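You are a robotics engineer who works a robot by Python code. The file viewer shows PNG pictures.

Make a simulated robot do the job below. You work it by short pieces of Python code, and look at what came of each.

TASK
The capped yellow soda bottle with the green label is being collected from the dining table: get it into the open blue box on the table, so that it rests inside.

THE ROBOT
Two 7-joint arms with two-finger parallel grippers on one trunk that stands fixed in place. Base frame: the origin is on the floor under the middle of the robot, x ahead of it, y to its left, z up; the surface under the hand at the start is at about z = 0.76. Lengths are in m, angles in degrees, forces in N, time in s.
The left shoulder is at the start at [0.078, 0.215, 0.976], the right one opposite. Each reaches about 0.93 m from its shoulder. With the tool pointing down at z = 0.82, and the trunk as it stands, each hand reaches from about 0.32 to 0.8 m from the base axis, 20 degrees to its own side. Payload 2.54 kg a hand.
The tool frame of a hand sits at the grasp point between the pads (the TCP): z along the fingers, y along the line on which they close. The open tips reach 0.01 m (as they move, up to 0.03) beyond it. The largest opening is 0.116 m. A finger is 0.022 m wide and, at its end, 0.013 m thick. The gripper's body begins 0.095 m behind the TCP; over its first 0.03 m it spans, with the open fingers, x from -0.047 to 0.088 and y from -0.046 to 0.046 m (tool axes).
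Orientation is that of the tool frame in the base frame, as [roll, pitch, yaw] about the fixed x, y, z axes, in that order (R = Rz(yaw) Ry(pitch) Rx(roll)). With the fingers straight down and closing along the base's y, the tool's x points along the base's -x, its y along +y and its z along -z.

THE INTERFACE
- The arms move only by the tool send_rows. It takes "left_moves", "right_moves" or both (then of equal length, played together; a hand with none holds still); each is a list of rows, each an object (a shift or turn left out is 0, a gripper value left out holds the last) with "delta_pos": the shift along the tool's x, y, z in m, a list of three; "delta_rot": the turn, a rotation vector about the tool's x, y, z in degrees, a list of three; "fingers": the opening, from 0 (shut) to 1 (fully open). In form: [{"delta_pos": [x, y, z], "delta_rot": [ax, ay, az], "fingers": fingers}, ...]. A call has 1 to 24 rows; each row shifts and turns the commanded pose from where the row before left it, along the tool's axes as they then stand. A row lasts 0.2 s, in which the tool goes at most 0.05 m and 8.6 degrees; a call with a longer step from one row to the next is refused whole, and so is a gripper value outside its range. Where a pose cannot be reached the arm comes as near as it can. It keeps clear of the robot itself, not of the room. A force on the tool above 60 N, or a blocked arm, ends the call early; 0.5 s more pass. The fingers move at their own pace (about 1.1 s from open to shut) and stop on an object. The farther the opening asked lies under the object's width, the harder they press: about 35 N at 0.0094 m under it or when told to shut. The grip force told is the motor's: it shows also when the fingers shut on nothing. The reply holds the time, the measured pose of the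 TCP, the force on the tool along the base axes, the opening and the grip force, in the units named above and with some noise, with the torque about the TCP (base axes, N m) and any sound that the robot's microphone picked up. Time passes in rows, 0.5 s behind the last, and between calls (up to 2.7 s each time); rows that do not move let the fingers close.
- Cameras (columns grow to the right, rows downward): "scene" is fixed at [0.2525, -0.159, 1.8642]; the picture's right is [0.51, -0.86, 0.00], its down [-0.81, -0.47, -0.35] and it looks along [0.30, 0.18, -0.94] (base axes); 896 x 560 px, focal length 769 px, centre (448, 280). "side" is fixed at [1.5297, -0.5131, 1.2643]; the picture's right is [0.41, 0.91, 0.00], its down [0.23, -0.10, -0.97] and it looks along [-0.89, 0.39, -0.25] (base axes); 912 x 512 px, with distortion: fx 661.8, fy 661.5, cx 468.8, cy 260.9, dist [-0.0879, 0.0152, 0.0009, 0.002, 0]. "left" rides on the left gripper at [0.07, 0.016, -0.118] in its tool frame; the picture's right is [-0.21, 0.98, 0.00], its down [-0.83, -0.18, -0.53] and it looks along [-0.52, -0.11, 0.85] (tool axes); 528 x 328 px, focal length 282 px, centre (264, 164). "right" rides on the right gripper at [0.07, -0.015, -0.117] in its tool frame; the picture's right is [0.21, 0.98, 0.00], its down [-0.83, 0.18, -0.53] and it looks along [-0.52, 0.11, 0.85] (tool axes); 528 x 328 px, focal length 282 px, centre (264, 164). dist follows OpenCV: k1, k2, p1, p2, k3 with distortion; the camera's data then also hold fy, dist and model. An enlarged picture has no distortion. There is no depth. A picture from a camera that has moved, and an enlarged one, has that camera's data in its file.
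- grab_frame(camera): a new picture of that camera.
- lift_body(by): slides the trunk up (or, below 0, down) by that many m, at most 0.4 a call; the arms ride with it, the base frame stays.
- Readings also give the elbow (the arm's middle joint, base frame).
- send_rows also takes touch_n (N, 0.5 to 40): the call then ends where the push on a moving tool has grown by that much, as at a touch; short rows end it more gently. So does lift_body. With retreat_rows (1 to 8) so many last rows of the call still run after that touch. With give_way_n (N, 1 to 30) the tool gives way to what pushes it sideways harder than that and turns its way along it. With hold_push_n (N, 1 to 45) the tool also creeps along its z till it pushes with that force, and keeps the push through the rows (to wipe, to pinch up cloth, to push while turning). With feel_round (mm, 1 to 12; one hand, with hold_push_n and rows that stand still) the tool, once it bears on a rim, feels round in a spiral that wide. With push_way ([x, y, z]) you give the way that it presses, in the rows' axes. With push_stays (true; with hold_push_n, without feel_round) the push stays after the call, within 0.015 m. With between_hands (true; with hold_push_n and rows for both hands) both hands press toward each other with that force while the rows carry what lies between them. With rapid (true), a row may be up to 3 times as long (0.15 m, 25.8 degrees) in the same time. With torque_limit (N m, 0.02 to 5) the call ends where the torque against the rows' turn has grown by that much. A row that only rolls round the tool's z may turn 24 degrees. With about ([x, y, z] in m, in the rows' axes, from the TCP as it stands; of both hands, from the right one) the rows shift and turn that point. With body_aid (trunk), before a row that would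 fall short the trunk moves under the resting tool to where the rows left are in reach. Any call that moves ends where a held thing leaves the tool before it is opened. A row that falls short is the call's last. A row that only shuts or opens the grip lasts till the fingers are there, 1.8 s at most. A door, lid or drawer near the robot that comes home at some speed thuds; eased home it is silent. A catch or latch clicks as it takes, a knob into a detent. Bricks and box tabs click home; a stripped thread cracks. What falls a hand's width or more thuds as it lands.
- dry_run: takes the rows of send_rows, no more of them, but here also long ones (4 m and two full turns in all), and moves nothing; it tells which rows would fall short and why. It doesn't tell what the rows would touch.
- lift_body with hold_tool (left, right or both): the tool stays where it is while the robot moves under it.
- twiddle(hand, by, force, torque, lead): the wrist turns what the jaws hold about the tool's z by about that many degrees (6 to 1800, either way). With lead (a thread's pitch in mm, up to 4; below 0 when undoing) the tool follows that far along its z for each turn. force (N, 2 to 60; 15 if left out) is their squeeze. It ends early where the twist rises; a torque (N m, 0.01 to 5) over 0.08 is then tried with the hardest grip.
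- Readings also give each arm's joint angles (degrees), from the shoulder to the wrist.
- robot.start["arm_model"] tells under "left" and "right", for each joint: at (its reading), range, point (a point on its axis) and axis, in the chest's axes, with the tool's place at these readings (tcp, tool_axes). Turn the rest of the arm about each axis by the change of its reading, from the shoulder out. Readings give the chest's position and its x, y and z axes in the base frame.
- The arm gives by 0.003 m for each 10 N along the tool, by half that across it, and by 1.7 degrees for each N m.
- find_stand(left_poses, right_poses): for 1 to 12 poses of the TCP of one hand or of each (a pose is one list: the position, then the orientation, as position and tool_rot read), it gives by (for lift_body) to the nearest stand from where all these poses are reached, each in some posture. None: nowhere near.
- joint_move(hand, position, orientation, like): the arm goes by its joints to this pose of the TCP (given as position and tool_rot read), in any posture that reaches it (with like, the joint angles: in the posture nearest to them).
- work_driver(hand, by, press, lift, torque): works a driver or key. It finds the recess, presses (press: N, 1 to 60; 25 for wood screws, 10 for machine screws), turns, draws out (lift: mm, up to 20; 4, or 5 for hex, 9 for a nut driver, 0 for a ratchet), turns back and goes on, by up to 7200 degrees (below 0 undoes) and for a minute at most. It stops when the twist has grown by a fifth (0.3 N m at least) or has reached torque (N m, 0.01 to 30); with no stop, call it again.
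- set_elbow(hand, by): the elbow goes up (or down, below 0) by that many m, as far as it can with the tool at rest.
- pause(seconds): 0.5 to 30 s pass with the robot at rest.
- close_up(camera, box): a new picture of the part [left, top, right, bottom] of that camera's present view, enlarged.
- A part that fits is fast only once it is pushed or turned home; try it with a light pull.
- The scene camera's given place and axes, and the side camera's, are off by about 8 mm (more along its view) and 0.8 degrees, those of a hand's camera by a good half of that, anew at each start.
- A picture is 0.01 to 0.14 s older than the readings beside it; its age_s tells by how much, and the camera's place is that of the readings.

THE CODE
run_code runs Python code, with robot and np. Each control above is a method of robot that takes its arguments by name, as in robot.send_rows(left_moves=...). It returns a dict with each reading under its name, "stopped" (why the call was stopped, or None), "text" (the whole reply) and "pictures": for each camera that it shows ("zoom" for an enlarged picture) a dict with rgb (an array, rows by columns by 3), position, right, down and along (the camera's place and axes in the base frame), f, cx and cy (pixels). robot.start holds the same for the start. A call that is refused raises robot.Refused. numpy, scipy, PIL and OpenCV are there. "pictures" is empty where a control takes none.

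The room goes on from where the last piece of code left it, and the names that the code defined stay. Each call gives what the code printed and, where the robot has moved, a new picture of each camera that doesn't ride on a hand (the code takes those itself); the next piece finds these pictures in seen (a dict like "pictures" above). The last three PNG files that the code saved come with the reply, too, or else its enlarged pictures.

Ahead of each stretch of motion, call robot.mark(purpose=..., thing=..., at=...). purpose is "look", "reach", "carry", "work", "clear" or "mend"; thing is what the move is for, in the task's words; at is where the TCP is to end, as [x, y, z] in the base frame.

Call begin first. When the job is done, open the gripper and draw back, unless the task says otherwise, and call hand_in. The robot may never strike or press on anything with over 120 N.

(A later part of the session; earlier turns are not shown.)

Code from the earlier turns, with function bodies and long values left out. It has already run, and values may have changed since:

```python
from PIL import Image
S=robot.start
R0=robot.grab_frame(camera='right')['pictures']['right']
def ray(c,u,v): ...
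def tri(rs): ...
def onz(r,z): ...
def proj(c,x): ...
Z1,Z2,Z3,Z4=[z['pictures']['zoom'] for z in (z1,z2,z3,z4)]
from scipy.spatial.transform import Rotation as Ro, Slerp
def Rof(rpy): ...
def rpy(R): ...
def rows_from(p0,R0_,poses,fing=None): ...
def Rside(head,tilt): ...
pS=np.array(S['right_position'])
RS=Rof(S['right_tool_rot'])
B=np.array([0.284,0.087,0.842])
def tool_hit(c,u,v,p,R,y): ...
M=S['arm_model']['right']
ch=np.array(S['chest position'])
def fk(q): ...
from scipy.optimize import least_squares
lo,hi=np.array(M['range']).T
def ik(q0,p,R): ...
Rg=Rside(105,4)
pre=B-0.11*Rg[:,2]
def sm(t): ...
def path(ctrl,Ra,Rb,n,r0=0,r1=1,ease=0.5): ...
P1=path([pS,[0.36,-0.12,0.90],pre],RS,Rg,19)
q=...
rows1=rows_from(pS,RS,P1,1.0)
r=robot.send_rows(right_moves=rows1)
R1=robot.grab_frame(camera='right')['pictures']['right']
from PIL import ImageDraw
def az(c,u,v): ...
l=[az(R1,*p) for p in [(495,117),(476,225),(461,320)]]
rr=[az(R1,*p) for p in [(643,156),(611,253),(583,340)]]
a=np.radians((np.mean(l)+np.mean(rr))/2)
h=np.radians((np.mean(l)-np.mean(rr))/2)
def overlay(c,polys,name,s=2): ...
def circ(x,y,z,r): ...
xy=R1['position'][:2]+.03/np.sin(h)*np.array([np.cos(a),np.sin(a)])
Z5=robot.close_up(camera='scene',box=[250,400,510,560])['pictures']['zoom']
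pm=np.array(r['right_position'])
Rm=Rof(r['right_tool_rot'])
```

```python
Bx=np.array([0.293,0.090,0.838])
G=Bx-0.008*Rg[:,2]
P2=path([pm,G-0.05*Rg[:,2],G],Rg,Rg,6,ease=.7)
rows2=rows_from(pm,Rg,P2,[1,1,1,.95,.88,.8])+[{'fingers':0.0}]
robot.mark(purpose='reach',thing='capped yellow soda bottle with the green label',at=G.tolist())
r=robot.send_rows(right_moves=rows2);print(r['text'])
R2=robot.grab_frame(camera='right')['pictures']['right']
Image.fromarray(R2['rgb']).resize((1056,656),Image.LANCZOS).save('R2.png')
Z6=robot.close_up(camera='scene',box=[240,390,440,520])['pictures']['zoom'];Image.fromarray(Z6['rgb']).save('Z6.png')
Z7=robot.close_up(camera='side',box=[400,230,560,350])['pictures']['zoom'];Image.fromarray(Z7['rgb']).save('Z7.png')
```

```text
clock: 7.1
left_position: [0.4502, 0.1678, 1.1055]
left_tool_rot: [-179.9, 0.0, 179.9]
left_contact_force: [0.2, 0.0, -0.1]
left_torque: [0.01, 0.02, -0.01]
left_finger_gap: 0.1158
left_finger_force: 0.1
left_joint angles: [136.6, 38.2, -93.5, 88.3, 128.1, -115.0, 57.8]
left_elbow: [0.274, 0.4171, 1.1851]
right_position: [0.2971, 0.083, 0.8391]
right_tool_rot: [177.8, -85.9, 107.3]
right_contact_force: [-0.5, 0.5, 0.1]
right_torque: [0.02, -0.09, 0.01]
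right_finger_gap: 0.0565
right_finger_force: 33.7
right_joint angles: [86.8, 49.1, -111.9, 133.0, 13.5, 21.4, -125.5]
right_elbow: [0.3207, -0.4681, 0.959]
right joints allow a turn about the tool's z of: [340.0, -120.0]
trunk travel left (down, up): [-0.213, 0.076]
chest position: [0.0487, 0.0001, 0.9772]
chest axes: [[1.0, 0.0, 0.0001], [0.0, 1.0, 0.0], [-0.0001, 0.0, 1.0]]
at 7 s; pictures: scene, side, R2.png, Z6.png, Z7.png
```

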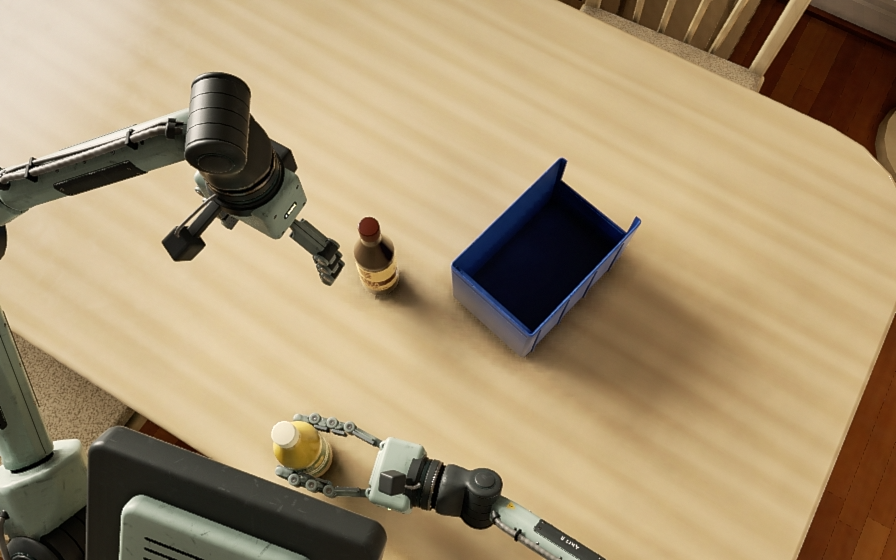

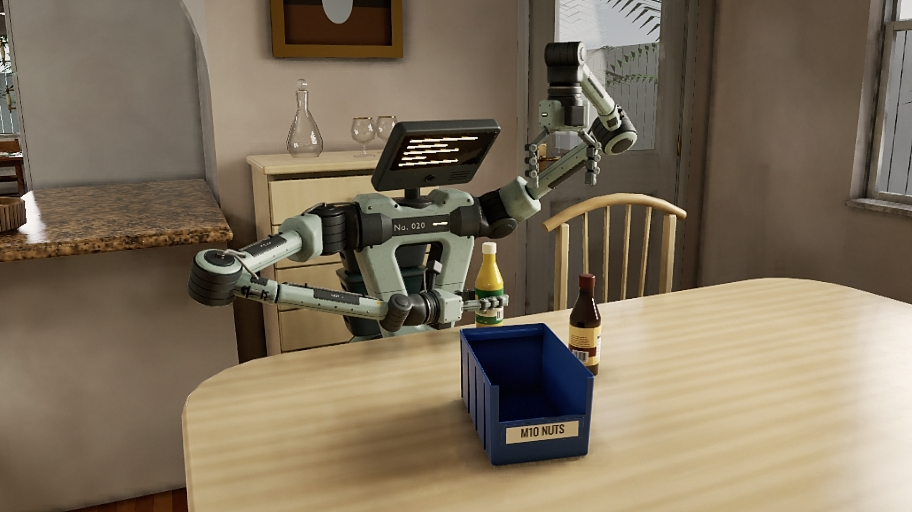

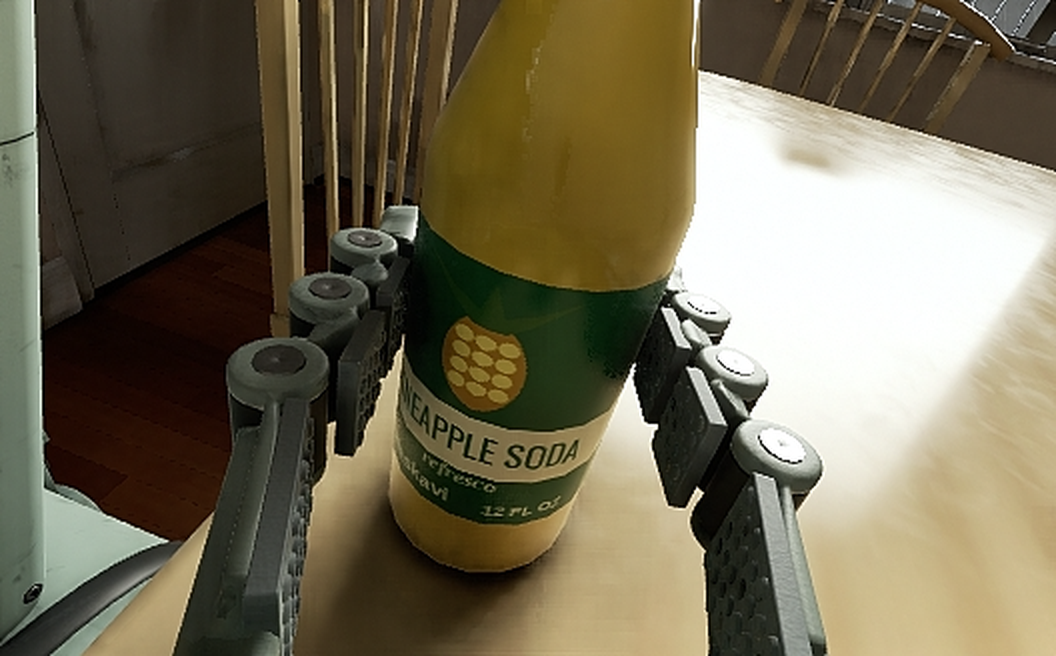

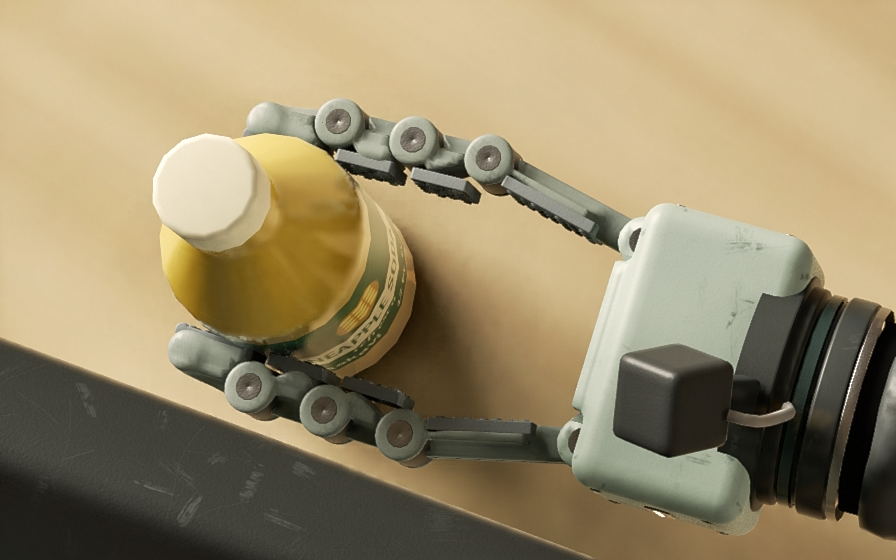

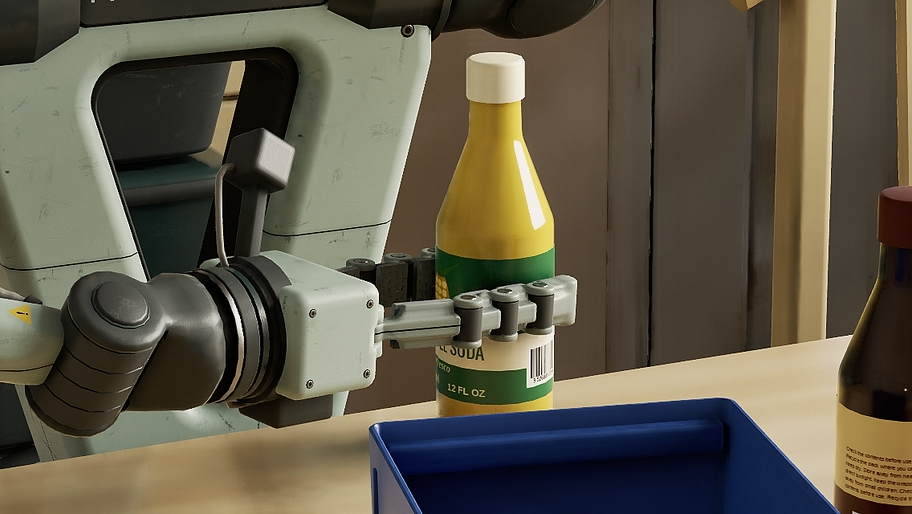

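```python
pG=np.array(r['right_position'])
Rp=Rside(180-13.3,94)
H=np.array([0.719,-0.0556,0.945])
P3=path([pG,pG+[0,0,.13],[0.42,-0.05,0.98],[0.69,-0.05,1.0],H],Rg,Rp,24,r0=.06,r1=.98,ease=.5)
rows3=rows_from(pG,Rg,P3)
print(max(np.linalg.norm(x['delta_pos']) for x in rows3),max(np.linalg.norm(x['delta_rot']) for x in rows3))
up=Rg.T@np.array([0,0,1.]);c0=np.array([0,0,.008])
q=np.array(r['right_joint angles'])
for p,R in P3:
    q,e=ik(q,p,R);pts=fk(q)[2]
    cap=p+R@(c0+.112*up);base=p+R@(c0-.079*up)
    print(p.round(3),'cap',cap.round(3),'base',base.round(3),'dL',round(np.linalg.norm(cap-[.45,.1,1.095]),3),q.round(0),round(e,1),pts[3].round(2))
print(robot.dry_run(right_moves=rows3)['text'])
```

```text
0.03373304718946821 5.94991806723301
[0.298 0.083 0.851] cap [0.295 0.09  0.962] base [0.295 0.09  0.771] dL 0.204 [  89.   49. -112.  134.   14.   21. -124.] 0.0 [ 0.32 -0.47  0.96]
[0.299 0.081 0.864] cap [0.297 0.089 0.975] base [0.297 0.089 0.784] dL 0.194 [  91.   50. -111.  134.   15.   22. -122.] 0.0 [ 0.32 -0.47  0.97]
[0.302 0.078 0.878] cap [0.297 0.089 0.989] base [0.303 0.083 0.798] dL 0.187 [  97.   50. -113.  134.   14.   23. -118.] 0.0 [ 0.32 -0.47  1.  ]
[0.308 0.073 0.892] cap [0.297 0.089 1.002] base [0.312 0.075 0.812] dL 0.18 [ 105.   49. -116.  133.   12.   26. -113.] 0.0 [ 0.32 -0.47  1.03]
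[0.316 0.067 0.906] cap [0.299 0.087 1.014] base [0.324 0.065 0.826] dL 0.172 [ 113.   48. -118.  131.   10.   30. -109.] 0.0 [ 0.31 -0.46  1.06]
[0.328 0.058 0.919] cap [0.303 0.084 1.025] base [0.34  0.053 0.84 ] dL 0.163 [ 119.   47. -120.  128.    7.   35. -105.] 0.0 [ 0.3  -0.46  1.09]
[0.343 0.048 0.931] cap [0.311 0.079 1.034] base [0.36  0.039 0.854] dL 0.153 [ 124.   46. -122.  125.    4.   41. -102.] 0.0 [ 0.3  -0.45  1.11]
[0.361 0.038 0.942] cap [0.322 0.072 1.041] base [0.384 0.024 0.867] dL 0.142 [ 128.   44. -123.  120.    2.   47. -100.] 0.0 [ 0.29 -0.44  1.13]
[0.383 0.026 0.952] cap [0.337 0.064 1.046] base [0.411 0.009 0.878] dL 0.129 [ 131.   42. -124.  114.   -1.   54.  -99.] 0.0 [ 0.29 -0.43  1.15]
[0.409 0.014 0.96 ] cap [0.354 0.056 1.048] base [ 0.442 -0.006  0.89 ] dL 0.115 [ 132.   39. -124.  108.   -4.   60.  -99.] 0.0 [ 0.3  -0.42  1.16]
[0.437 0.002 0.966] cap [0.375 0.047 1.048] base [ 0.476 -0.02   0.9  ] dL 0.103 [ 133.   36. -124.  100.   -7.   67. -101.] 0.0 [ 0.3  -0.41  1.17]
[ 0.468 -0.009  0.971] cap [0.398 0.038 1.046] base [ 0.512 -0.033  0.909] dL 0.095 [ 133.   32. -124.   93.  -10.   73. -103.] 0.0 [ 0.31 -0.39  1.18]
[ 0.5   -0.019  0.975] cap [0.424 0.029 1.041] base [ 0.549 -0.045  0.918] dL 0.093 [ 132.   28. -125.   85.  -13.   78. -106.] 0.0 [ 0.32 -0.37  1.18]
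[ 0.532 -0.027  0.977] cap [0.45  0.02  1.035] base [ 0.586 -0.055  0.925] dL 0.1 [ 131.   24. -125.   77.  -16.   83. -110.] 0.0 [ 0.33 -0.34  1.18]
[ 0.564 -0.035  0.978] cap [0.476 0.012 1.028] base [ 0.623 -0.063  0.931] dL 0.113 [ 130.   20. -126.   68.  -19.   87. -114.] 0.0 [ 0.34 -0.32  1.18]
[ 0.595 -0.041  0.978] cap [0.502 0.005 1.019] base [ 0.657 -0.068  0.936] dL 0.132 [ 128.   15. -126.   60.  -23.   91. -119.] 0.0 [ 0.36 -0.29  1.18]
[ 0.623 -0.045  0.976] cap [ 0.526 -0.001  1.009] base [ 0.689 -0.072  0.94 ] dL 0.153 [ 126.   11. -127.   52.  -26.   94. -123.] 0.0 [ 0.37 -0.27  1.17]
[ 0.648 -0.048  0.974] cap [ 0.547 -0.007  0.998] base [ 0.717 -0.075  0.943] dL 0.174 [ 124.    7. -129.   44.  -29.   96. -128.] 0.0 [ 0.38 -0.24  1.16]
[ 0.669 -0.051  0.97 ] cap [ 0.566 -0.012  0.987] base [ 0.741 -0.076  0.945] dL 0.194 [ 122.    3. -130.   38.  -32.   97. -133.] 0.0 [ 0.38 -0.22  1.15]
[ 0.687 -0.053  0.966] cap [ 0.581 -0.017  0.975] base [ 0.76  -0.076  0.945] dL 0.213 [ 120.    0. -131.   33.  -34.   97. -137.] 0.0 [ 0.39 -0.2   1.14]
[ 0.7   -0.054  0.96 ] cap [ 0.593 -0.022  0.964] base [ 0.775 -0.075  0.945] dL 0.229 [ 119.   -2. -132.   30.  -36.   97. -139.] 0.0 [ 0.39 -0.19  1.14]
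[ 0.709 -0.054  0.955] cap [ 0.602 -0.026  0.953] base [ 0.786 -0.075  0.943] dL 0.243 [ 119.   -3. -133.   29.  -38.   95. -141.] 0.0 [ 0.39 -0.18  1.13]
[ 0.716 -0.055  0.95 ] cap [ 0.607 -0.029  0.942] base [ 0.793 -0.074  0.942] dL 0.254 [ 119.   -3. -134.   31.  -40.   93. -142.] 0.0 [ 0.39 -0.18  1.14]
[ 0.719 -0.056  0.945] cap [ 0.611 -0.03   0.937] base [ 0.796 -0.074  0.937] dL 0.26 [ 119.   -3. -134.   30.  -40.   92. -142.] 0.0 [ 0.39 -0.18  1.13]
every row is in reach
at 7 s; pictures: scene, side
```

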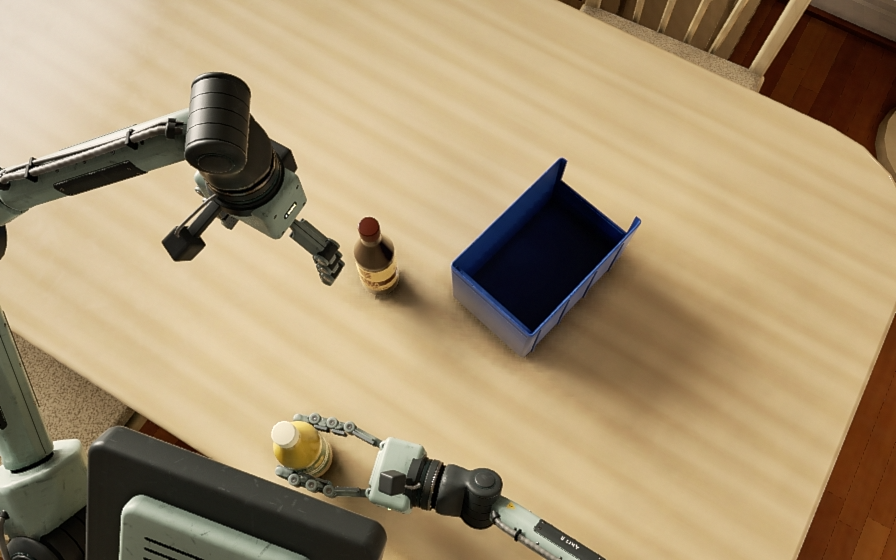

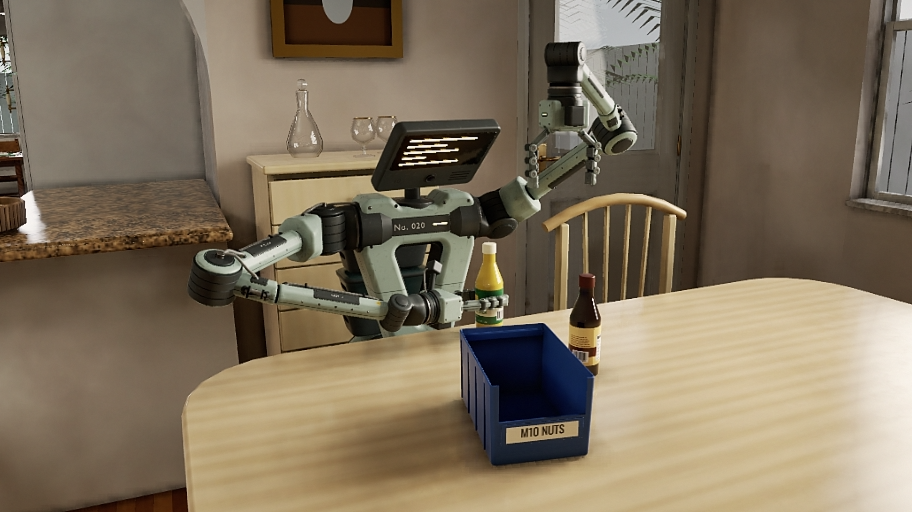

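```python
P3=path([pG,pG+[0,0,.13],[0.42,-0.08,1.02],[0.69,-0.06,1.015],H],Rg,Rp,22,r0=.05,r1=.95,ease=.5)
rows3=rows_from(pG,Rg,P3)
print(max(np.linalg.norm(x['delta_pos']) for x in rows3),max(np.linalg.norm(x['delta_rot']) for x in rows3))
dl=min(np.linalg.norm(p+R@(c0+.112*up)-[.45,.1,1.095]) for p,R in P3);print(dl)
d=robot.dry_run(right_moves=rows3)['text'];print(d)
if dl>.08 and d.startswith('every'):
    robot.mark(purpose='carry',thing='capped yellow soda bottle with the green label',at=H.tolist())
    r=robot.send_rows(right_moves=rows3);print(r['text'])
    R3=robot.grab_frame(camera='right')['pictures']['right']
    Image.fromarray(R3['rgb']).resize((1056,656),Image.LANCZOS).save('R3.png')
    Z8=robot.close_up(camera='left',box=[90,130,290,328])['pictures']['zoom'];Image.fromarray(Z8['rgb']).save('Z8.png')
    Z9=robot.close_up(camera='side',box=[420,240,640,470])['pictures']['zoom'];Image.fromarray(Z9['rgb']).save('Z9.png')
```

```text
0.036942517664114334 6.63330603117911
0.09777432377759808
every row is in reach
clock: 8.9
left_position: [0.4503, 0.1679, 1.1053]
left_tool_rot: [-179.9, 0.0, 179.9]
left_contact_force: [-0.8, -0.8, 0.2]
left_torque: [-0.03, -0.02, 0.03]
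left_finger_gap: 0.1158
left_finger_force: 0.1
left_joint angles: [136.7, 38.0, -93.4, 87.9, 128.2, -115.3, 57.6]
left_elbow: [0.2725, 0.4163, 1.1828]
right_position: [0.3502, 0.0352, 0.9473]
right_tool_rot: [158.8, -63.3, 137.9]
right_contact_force: [-0.4, -0.4, -0.6]
right_torque: [-0.01, -0.01, -0.01]
right_finger_gap: 0.0
right_finger_force: 2.0
right_joint angles: [130.4, 44.5, -124.3, 121.5, 4.0, 46.6, -100.4]
right_elbow: [0.2852, -0.4511, 1.1324]
right joints allow a turn about the tool's z of: [290.0, -130.0]
trunk travel left (down, up): [-0.212, 0.077]
chest position: [0.048, 0.0004, 0.9752]
chest axes: [[1.0, 0.0, 0.0], [0.0, 1.0, 0.0], [0.0, 0.0, 1.0]]
stopped in row 7 (right hand): the held thing left the tool; the commanded pose is now the measured one
at 9 s; pictures: scene, side, R3.png, Z8.png, Z9.png
```

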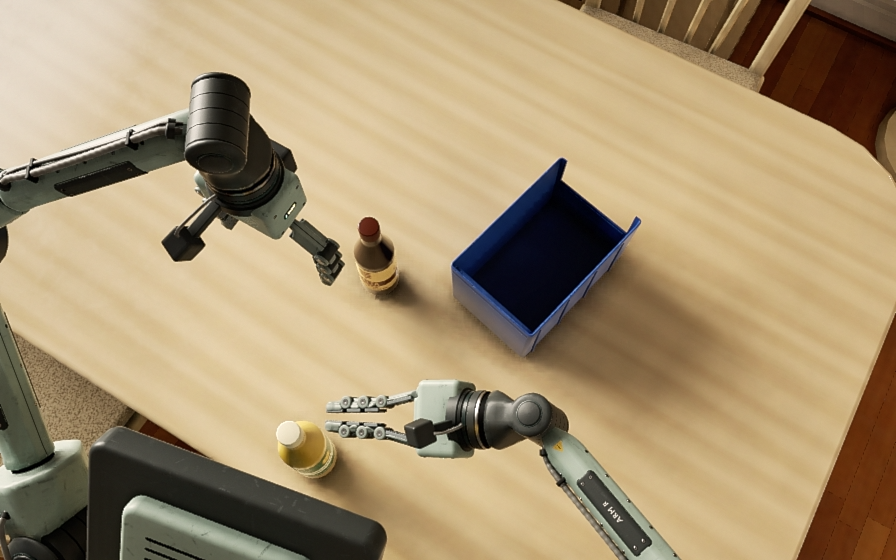

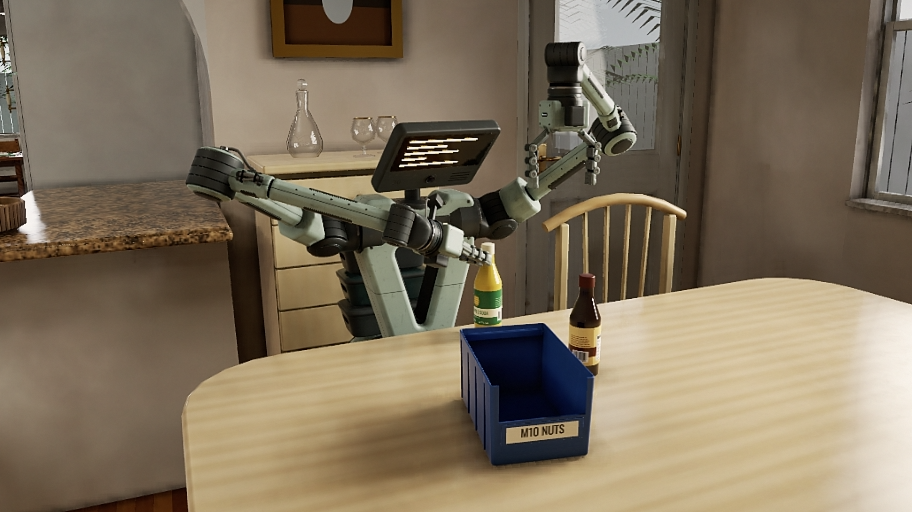

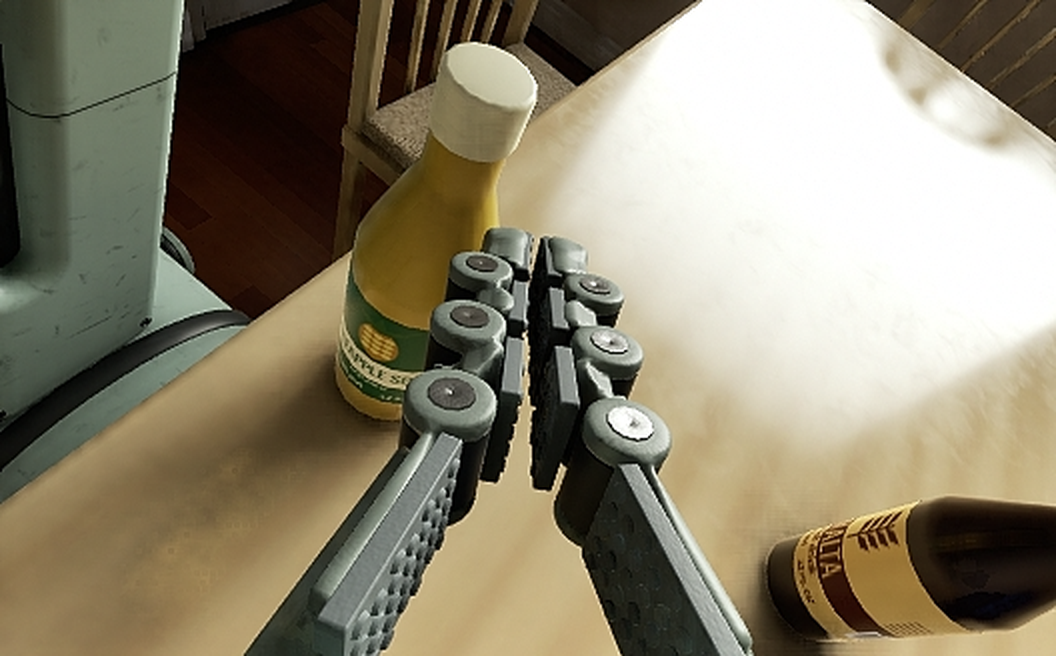

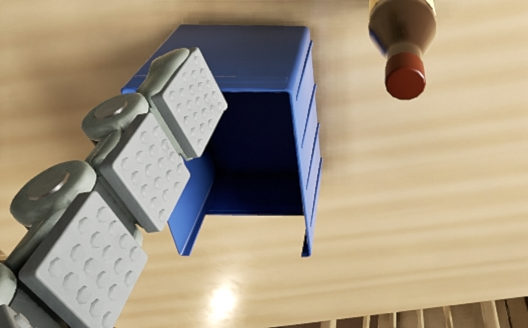

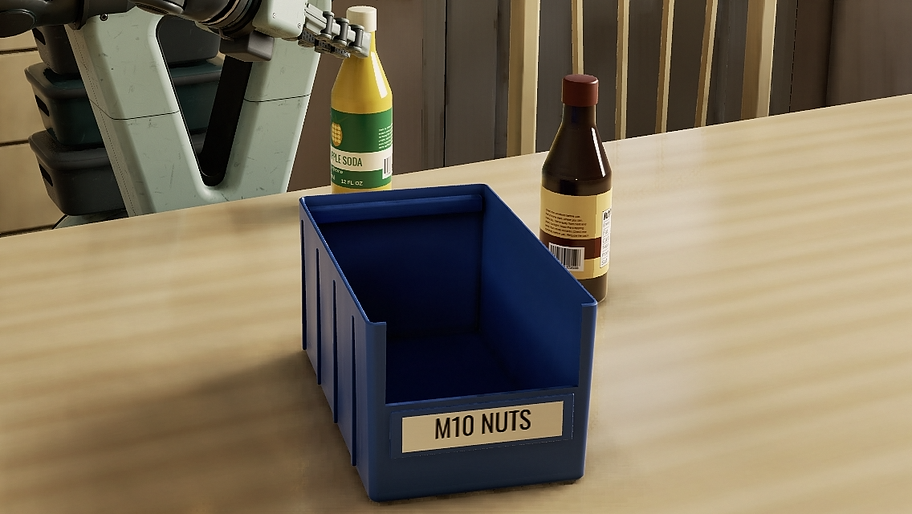

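```python
r=robot.pause(seconds=0.5);print(r['text'])
Z10=robot.close_up(camera='scene',box=[250,400,370,500])['pictures']['zoom']
Z11=robot.close_up(camera='side',box=[440,230,560,350])['pictures']['zoom']
R4=robot.grab_frame(camera='right')['pictures']['right']
Image.fromarray(Z10['rgb']).save('a.png');Image.fromarray(Z11['rgb']).save('b.png')
Image.fromarray(R4['rgb']).resize((1056,656),Image.LANCZOS).save('R4.png')
```

```text
clock: 9.4
left_position: [0.4503, 0.1678, 1.1055]
left_tool_rot: [-179.9, 0.0, 179.9]
left_contact_force: [0.0, 0.4, -0.4]
left_mean force: [-0.26, 0.19, 0.15]
left_torque: [-0.02, -0.01, 0.02]
left_finger_gap: 0.1158
left_finger_force: 0.1
left_joint angles: [136.8, 38.0, -93.4, 87.9, 128.2, -115.3, 57.6]
left_elbow: [0.2725, 0.4163, 1.1828]
right_position: [0.3502, 0.0352, 0.9473]
right_tool_rot: [158.8, -63.5, 138.0]
right_contact_force: [-0.3, 0.0, 0.1]
right_mean force: [-0.03, 0.36, -0.02]
right_torque: [0.0, -0.05, 0.0]
right_finger_gap: 0.0
right_finger_force: 29.3
right_joint angles: [130.3, 44.5, -124.3, 121.5, 4.0, 46.6, -100.5]
right_elbow: [0.2832, -0.4487, 1.1355]
trunk travel left (down, up): [-0.212, 0.077]
chest position: [0.048, 0.0004, 0.9753]
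chest axes: [[1.0, 0.0, 0.0], [0.0, 1.0, 0.0], [0.0, 0.0, 1.0]]
at 9 s; pictures: scene, side, a.png, b.png, R4.png
```

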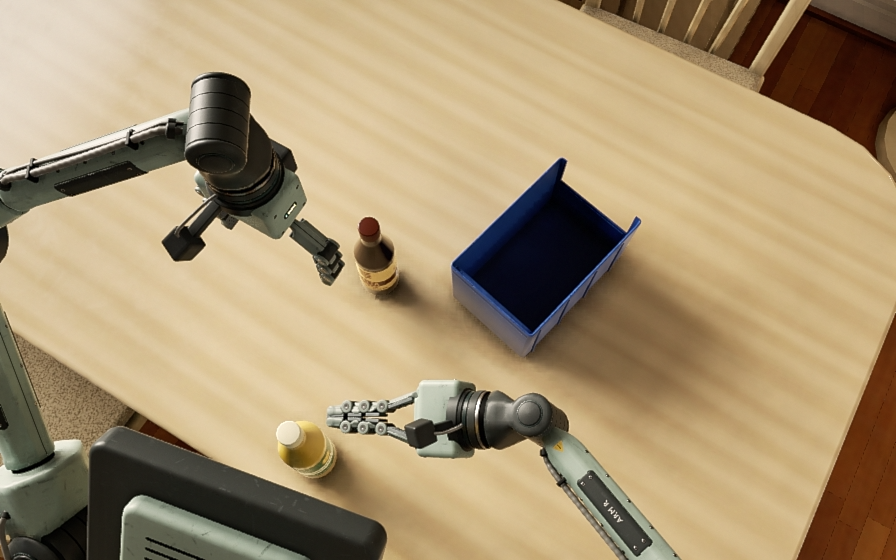

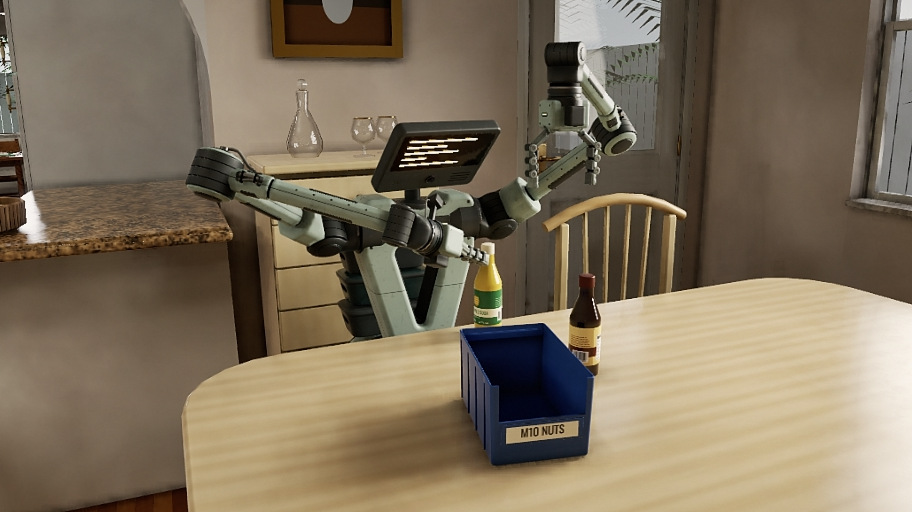

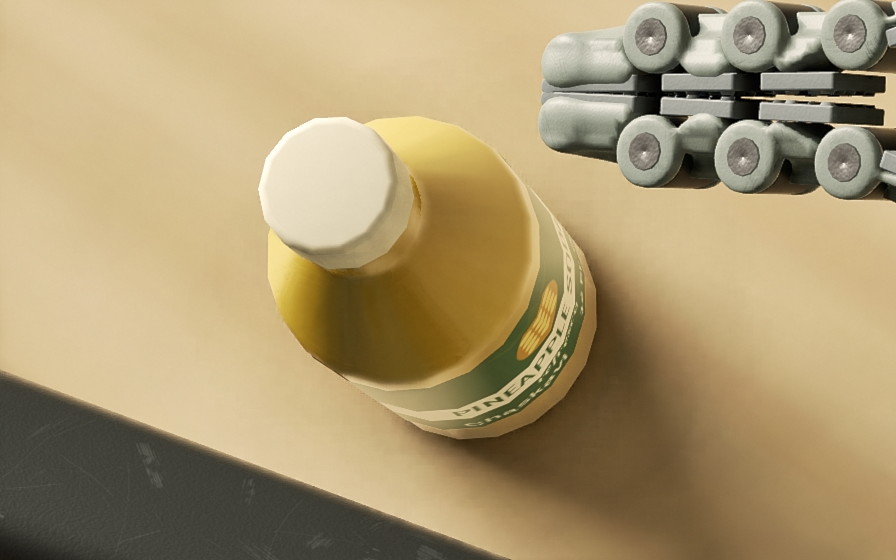

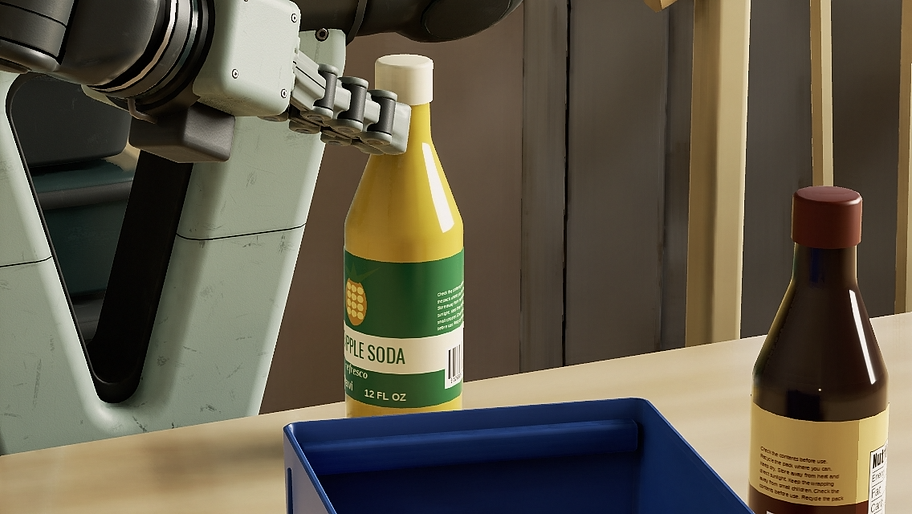

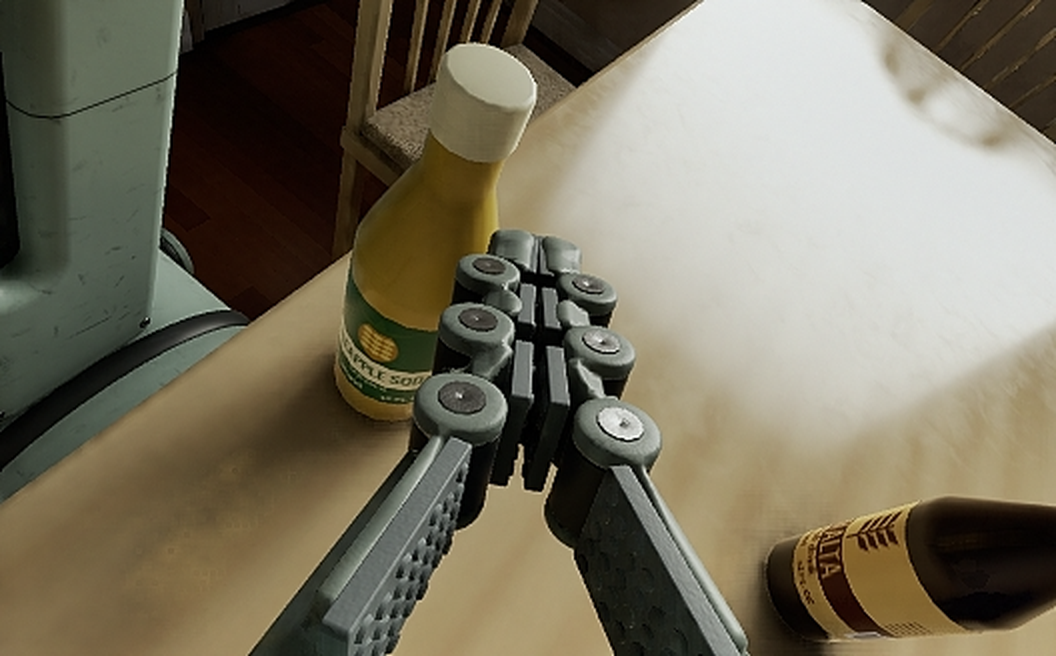

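```python
c_old=tri([ray(Z1,298,191),ray(Z2,407.5,57)])[0];c_new=tri([ray(Z10,326,184),ray(Z11,404,59)])[0]
print(c_new-c_old, onz(ray(R4,488/2,75/2),.952),onz(ray(R4,488/2,75/2),.956))
Bx=np.array([0.294,0.090,0.833]);Bx[:2]+=(c_new-c_old)[:2]
G=Bx-0.007*Rg[:,2]
p0=np.array(r['right_position']);Ra=Rof(r['right_tool_rot'])
P4=path([p0,p0+[-.005,-.02,-.05],G-0.09*Rg[:,2],G],Ra,Rg,12,r1=.7,ease=.6)
def rad(z):
    return np.interp(z-.76,[0,.108,.152,.19,.191],[.03,.03,.015,.015,-.02])
for i,(p,R) in enumerate(P4):
    out=[]
    for gap in (0,.06,.116):
        tip={0:.03,.06:.026,.116:.01}[gap]
        pts=[p+R@np.array([x,s*(gap/2+t),z]) for x in(-.011,.011) for s in(-1,1) for t in (0,.015) for z in np.linspace(-.06,tip,10)]
        out.append(round(min(np.linalg.norm(a[:2]-Bx[:2])-rad(a[2]) for a in pts),3))
    print(i,p,out)
rows4=rows_from(p0,Ra,P4,[1]*11+[.9])
print(robot.dry_run(right_moves=rows4)['text'],G)
```

```text
[ 0.0043 -0.0042  0.0002] [0.2908 0.0939 0.952 ] [0.2933 0.0884 0.956 ]
0 [0.3494 0.0325 0.9405] [np.float64(0.025), np.float64(0.029), np.float64(0.054)]
1 [0.3479 0.0286 0.9304] [np.float64(0.027), np.float64(0.031), np.float64(0.057)]
2 [0.3455 0.0241 0.9178] [np.float64(0.029), np.float64(0.034), np.float64(0.06)]
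3 [0.342  0.0199 0.9035] [np.float64(0.027), np.float64(0.032), np.float64(0.058)]
4 [0.3374 0.0171 0.8885] [np.float64(0.022), np.float64(0.028), np.float64(0.054)]
5 [0.332  0.0171 0.874 ] [np.float64(0.018), np.float64(0.025), np.float64(0.053)]
6 [0.3259 0.0208 0.861 ] [np.float64(0.01), np.float64(0.019), np.float64(0.048)]
7 [0.3195 0.0287 0.8503] [np.float64(0.001), np.float64(0.012), np.float64(0.042)]
8 [0.3133 0.0402 0.8425] [np.float64(-0.013), np.float64(0.005), np.float64(0.037)]
9 [0.3077 0.0541 0.8374] [np.float64(-0.027), np.float64(-0.0), np.float64(0.031)]
10 [0.3032 0.068  0.8346] [np.float64(-0.029), np.float64(-0.0), np.float64(0.028)]
11 [0.3001 0.0791 0.8335] [np.float64(-0.028), np.float64(0.0), np.float64(0.028)]
every row is in reach [0.3001 0.0791 0.8335]
at 9 s; pictures: scene, side
```

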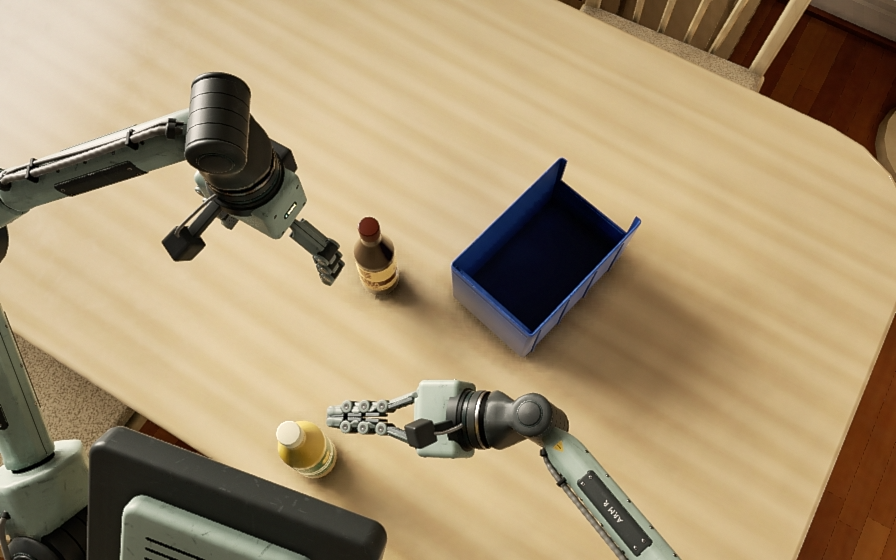

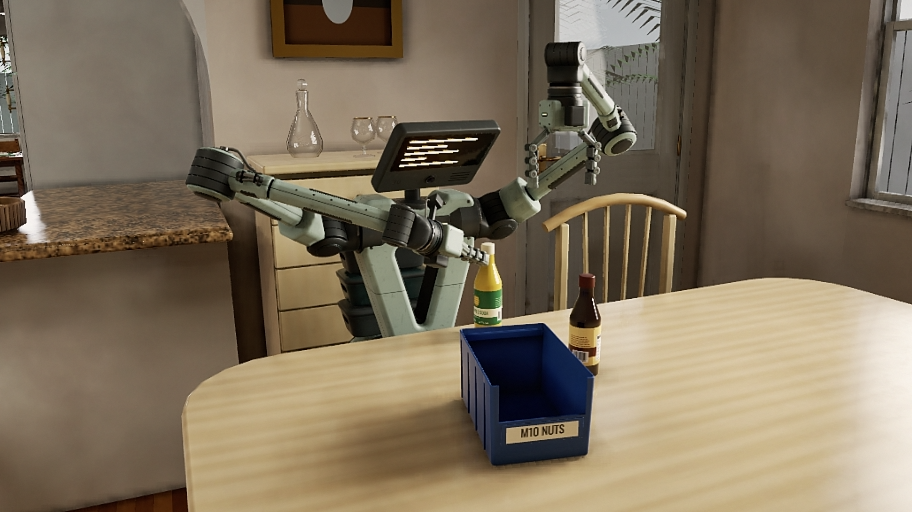

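```python
G=G+[-.001,0,0]
P4=path([p0,p0+[-.005,-.02,-.05],G-0.09*Rg[:,2],G],Ra,Rg,13,r1=.7,ease=.6)
rows4=rows_from(p0,Ra,P4,[.92]*13)+[{'fingers':0.0}]
robot.mark(purpose='mend',thing='capped yellow soda bottle with the green label',at=G.tolist())
r=robot.send_rows(right_moves=rows4)
def show(r): print('\n'.join(l for l in r['text'].split('\n') if not l.startswith(('left','chest axes'))))
show(r)
def snap(sc,sd):
    a=robot.grab_frame(camera='right')['pictures']['right'];Image.fromarray(a['rgb']).resize((1056,656),Image.LANCZOS).save('h.png')
    b=robot.close_up(camera='scene',box=sc)['pictures']['zoom'];Image.fromarray(b['rgb']).save('a.png')
    c=robot.close_up(camera='side',box=sd)['pictures']['zoom'];Image.fromarray(c['rgb']).save('b.png')
    return a,b,c
V5=snap([240,390,440,520],[400,230,560,350])
```

```text
clock: 14.1
right_position: [0.3001, 0.0795, 0.8316]
right_tool_rot: [178.0, -85.8, 107.0]
right_contact_force: [0.3, 0.0, -1.2]
right_torque: [0.03, -0.04, 0.07]
right_finger_gap: 0.0578
right_finger_force: 34.4
right_joint angles: [89.6, 48.5, -115.7, 132.2, 19.0, 22.9, -131.1]
right_elbow: [0.3212, -0.4651, 0.966]
right joints allow a turn about the tool's z of: [340.0, -120.0]
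trunk travel left (down, up): [-0.212, 0.077]
chest position: [0.048, 0.0004, 0.9755]
at 14 s; pictures: scene, side, h.png, a.png, b.png
```

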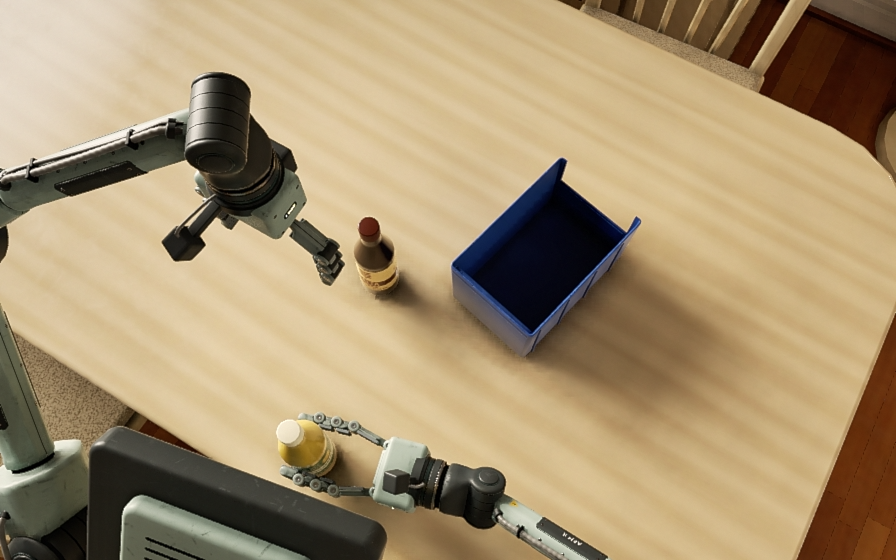

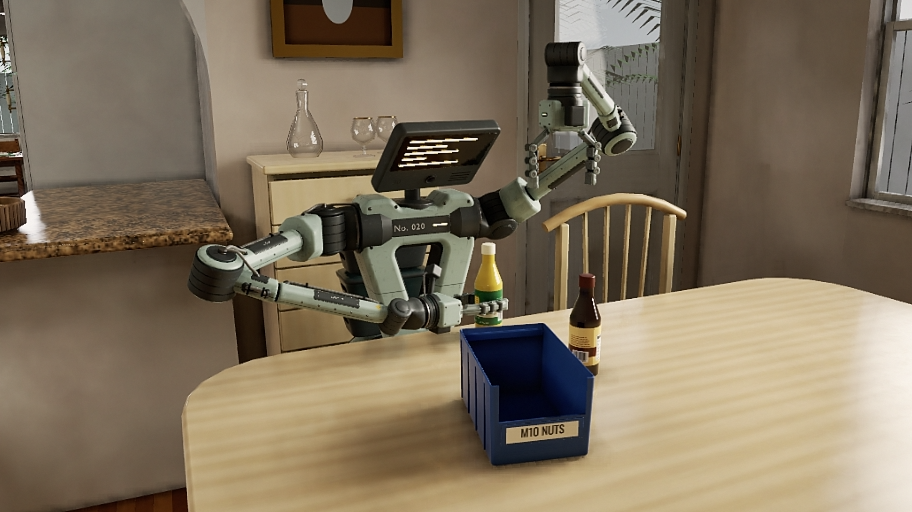

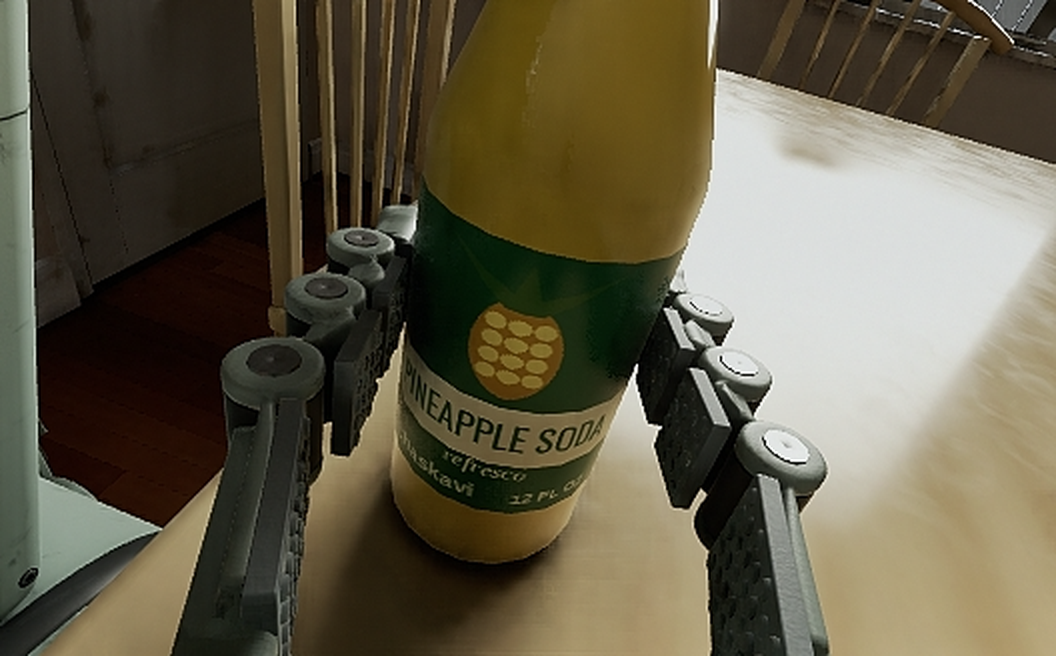

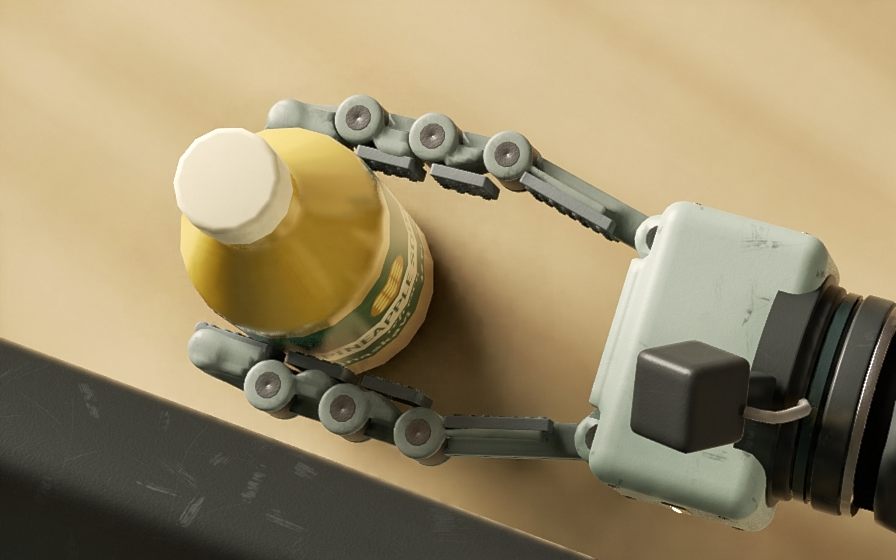

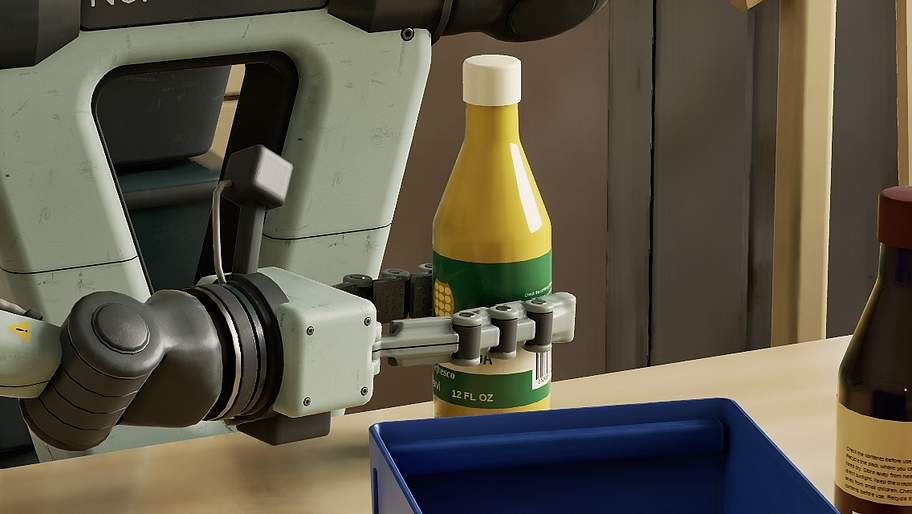

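```python
pG=np.array(r['right_position'])
P5=[(pG+[0,0,h],Rg) for h in (.003,.009,.017,.025,.03)]
robot.mark(purpose='carry',thing='capped yellow soda bottle with the green label',at=P5[-1][0].tolist())
r=robot.send_rows(right_moves=rows_from(pG,Rg,P5,0.0));show(r)
V6=snap([240,390,440,520],[400,230,560,350])
```

```text
clock: 15.4
right_position: [0.3004, 0.0797, 0.8625]
right_tool_rot: [177.7, -85.6, 107.1]
right_contact_force: [-0.2, 0.8, -4.9]
right_torque: [-0.05, 0.0, 0.01]
right_finger_gap: 0.0585
right_finger_force: 34.5
right_joint angles: [94.1, 49.4, -114.6, 134.3, 19.7, 22.1, -126.7]
right_elbow: [0.3218, -0.4667, 0.9862]
right joints allow a turn about the tool's z of: [340.0, -130.0]
trunk travel left (down, up): [-0.212, 0.077]
chest position: [0.0481, 0.0005, 0.9755]
at 15 s; pictures: scene, side, h.png, a.png, b.png
```

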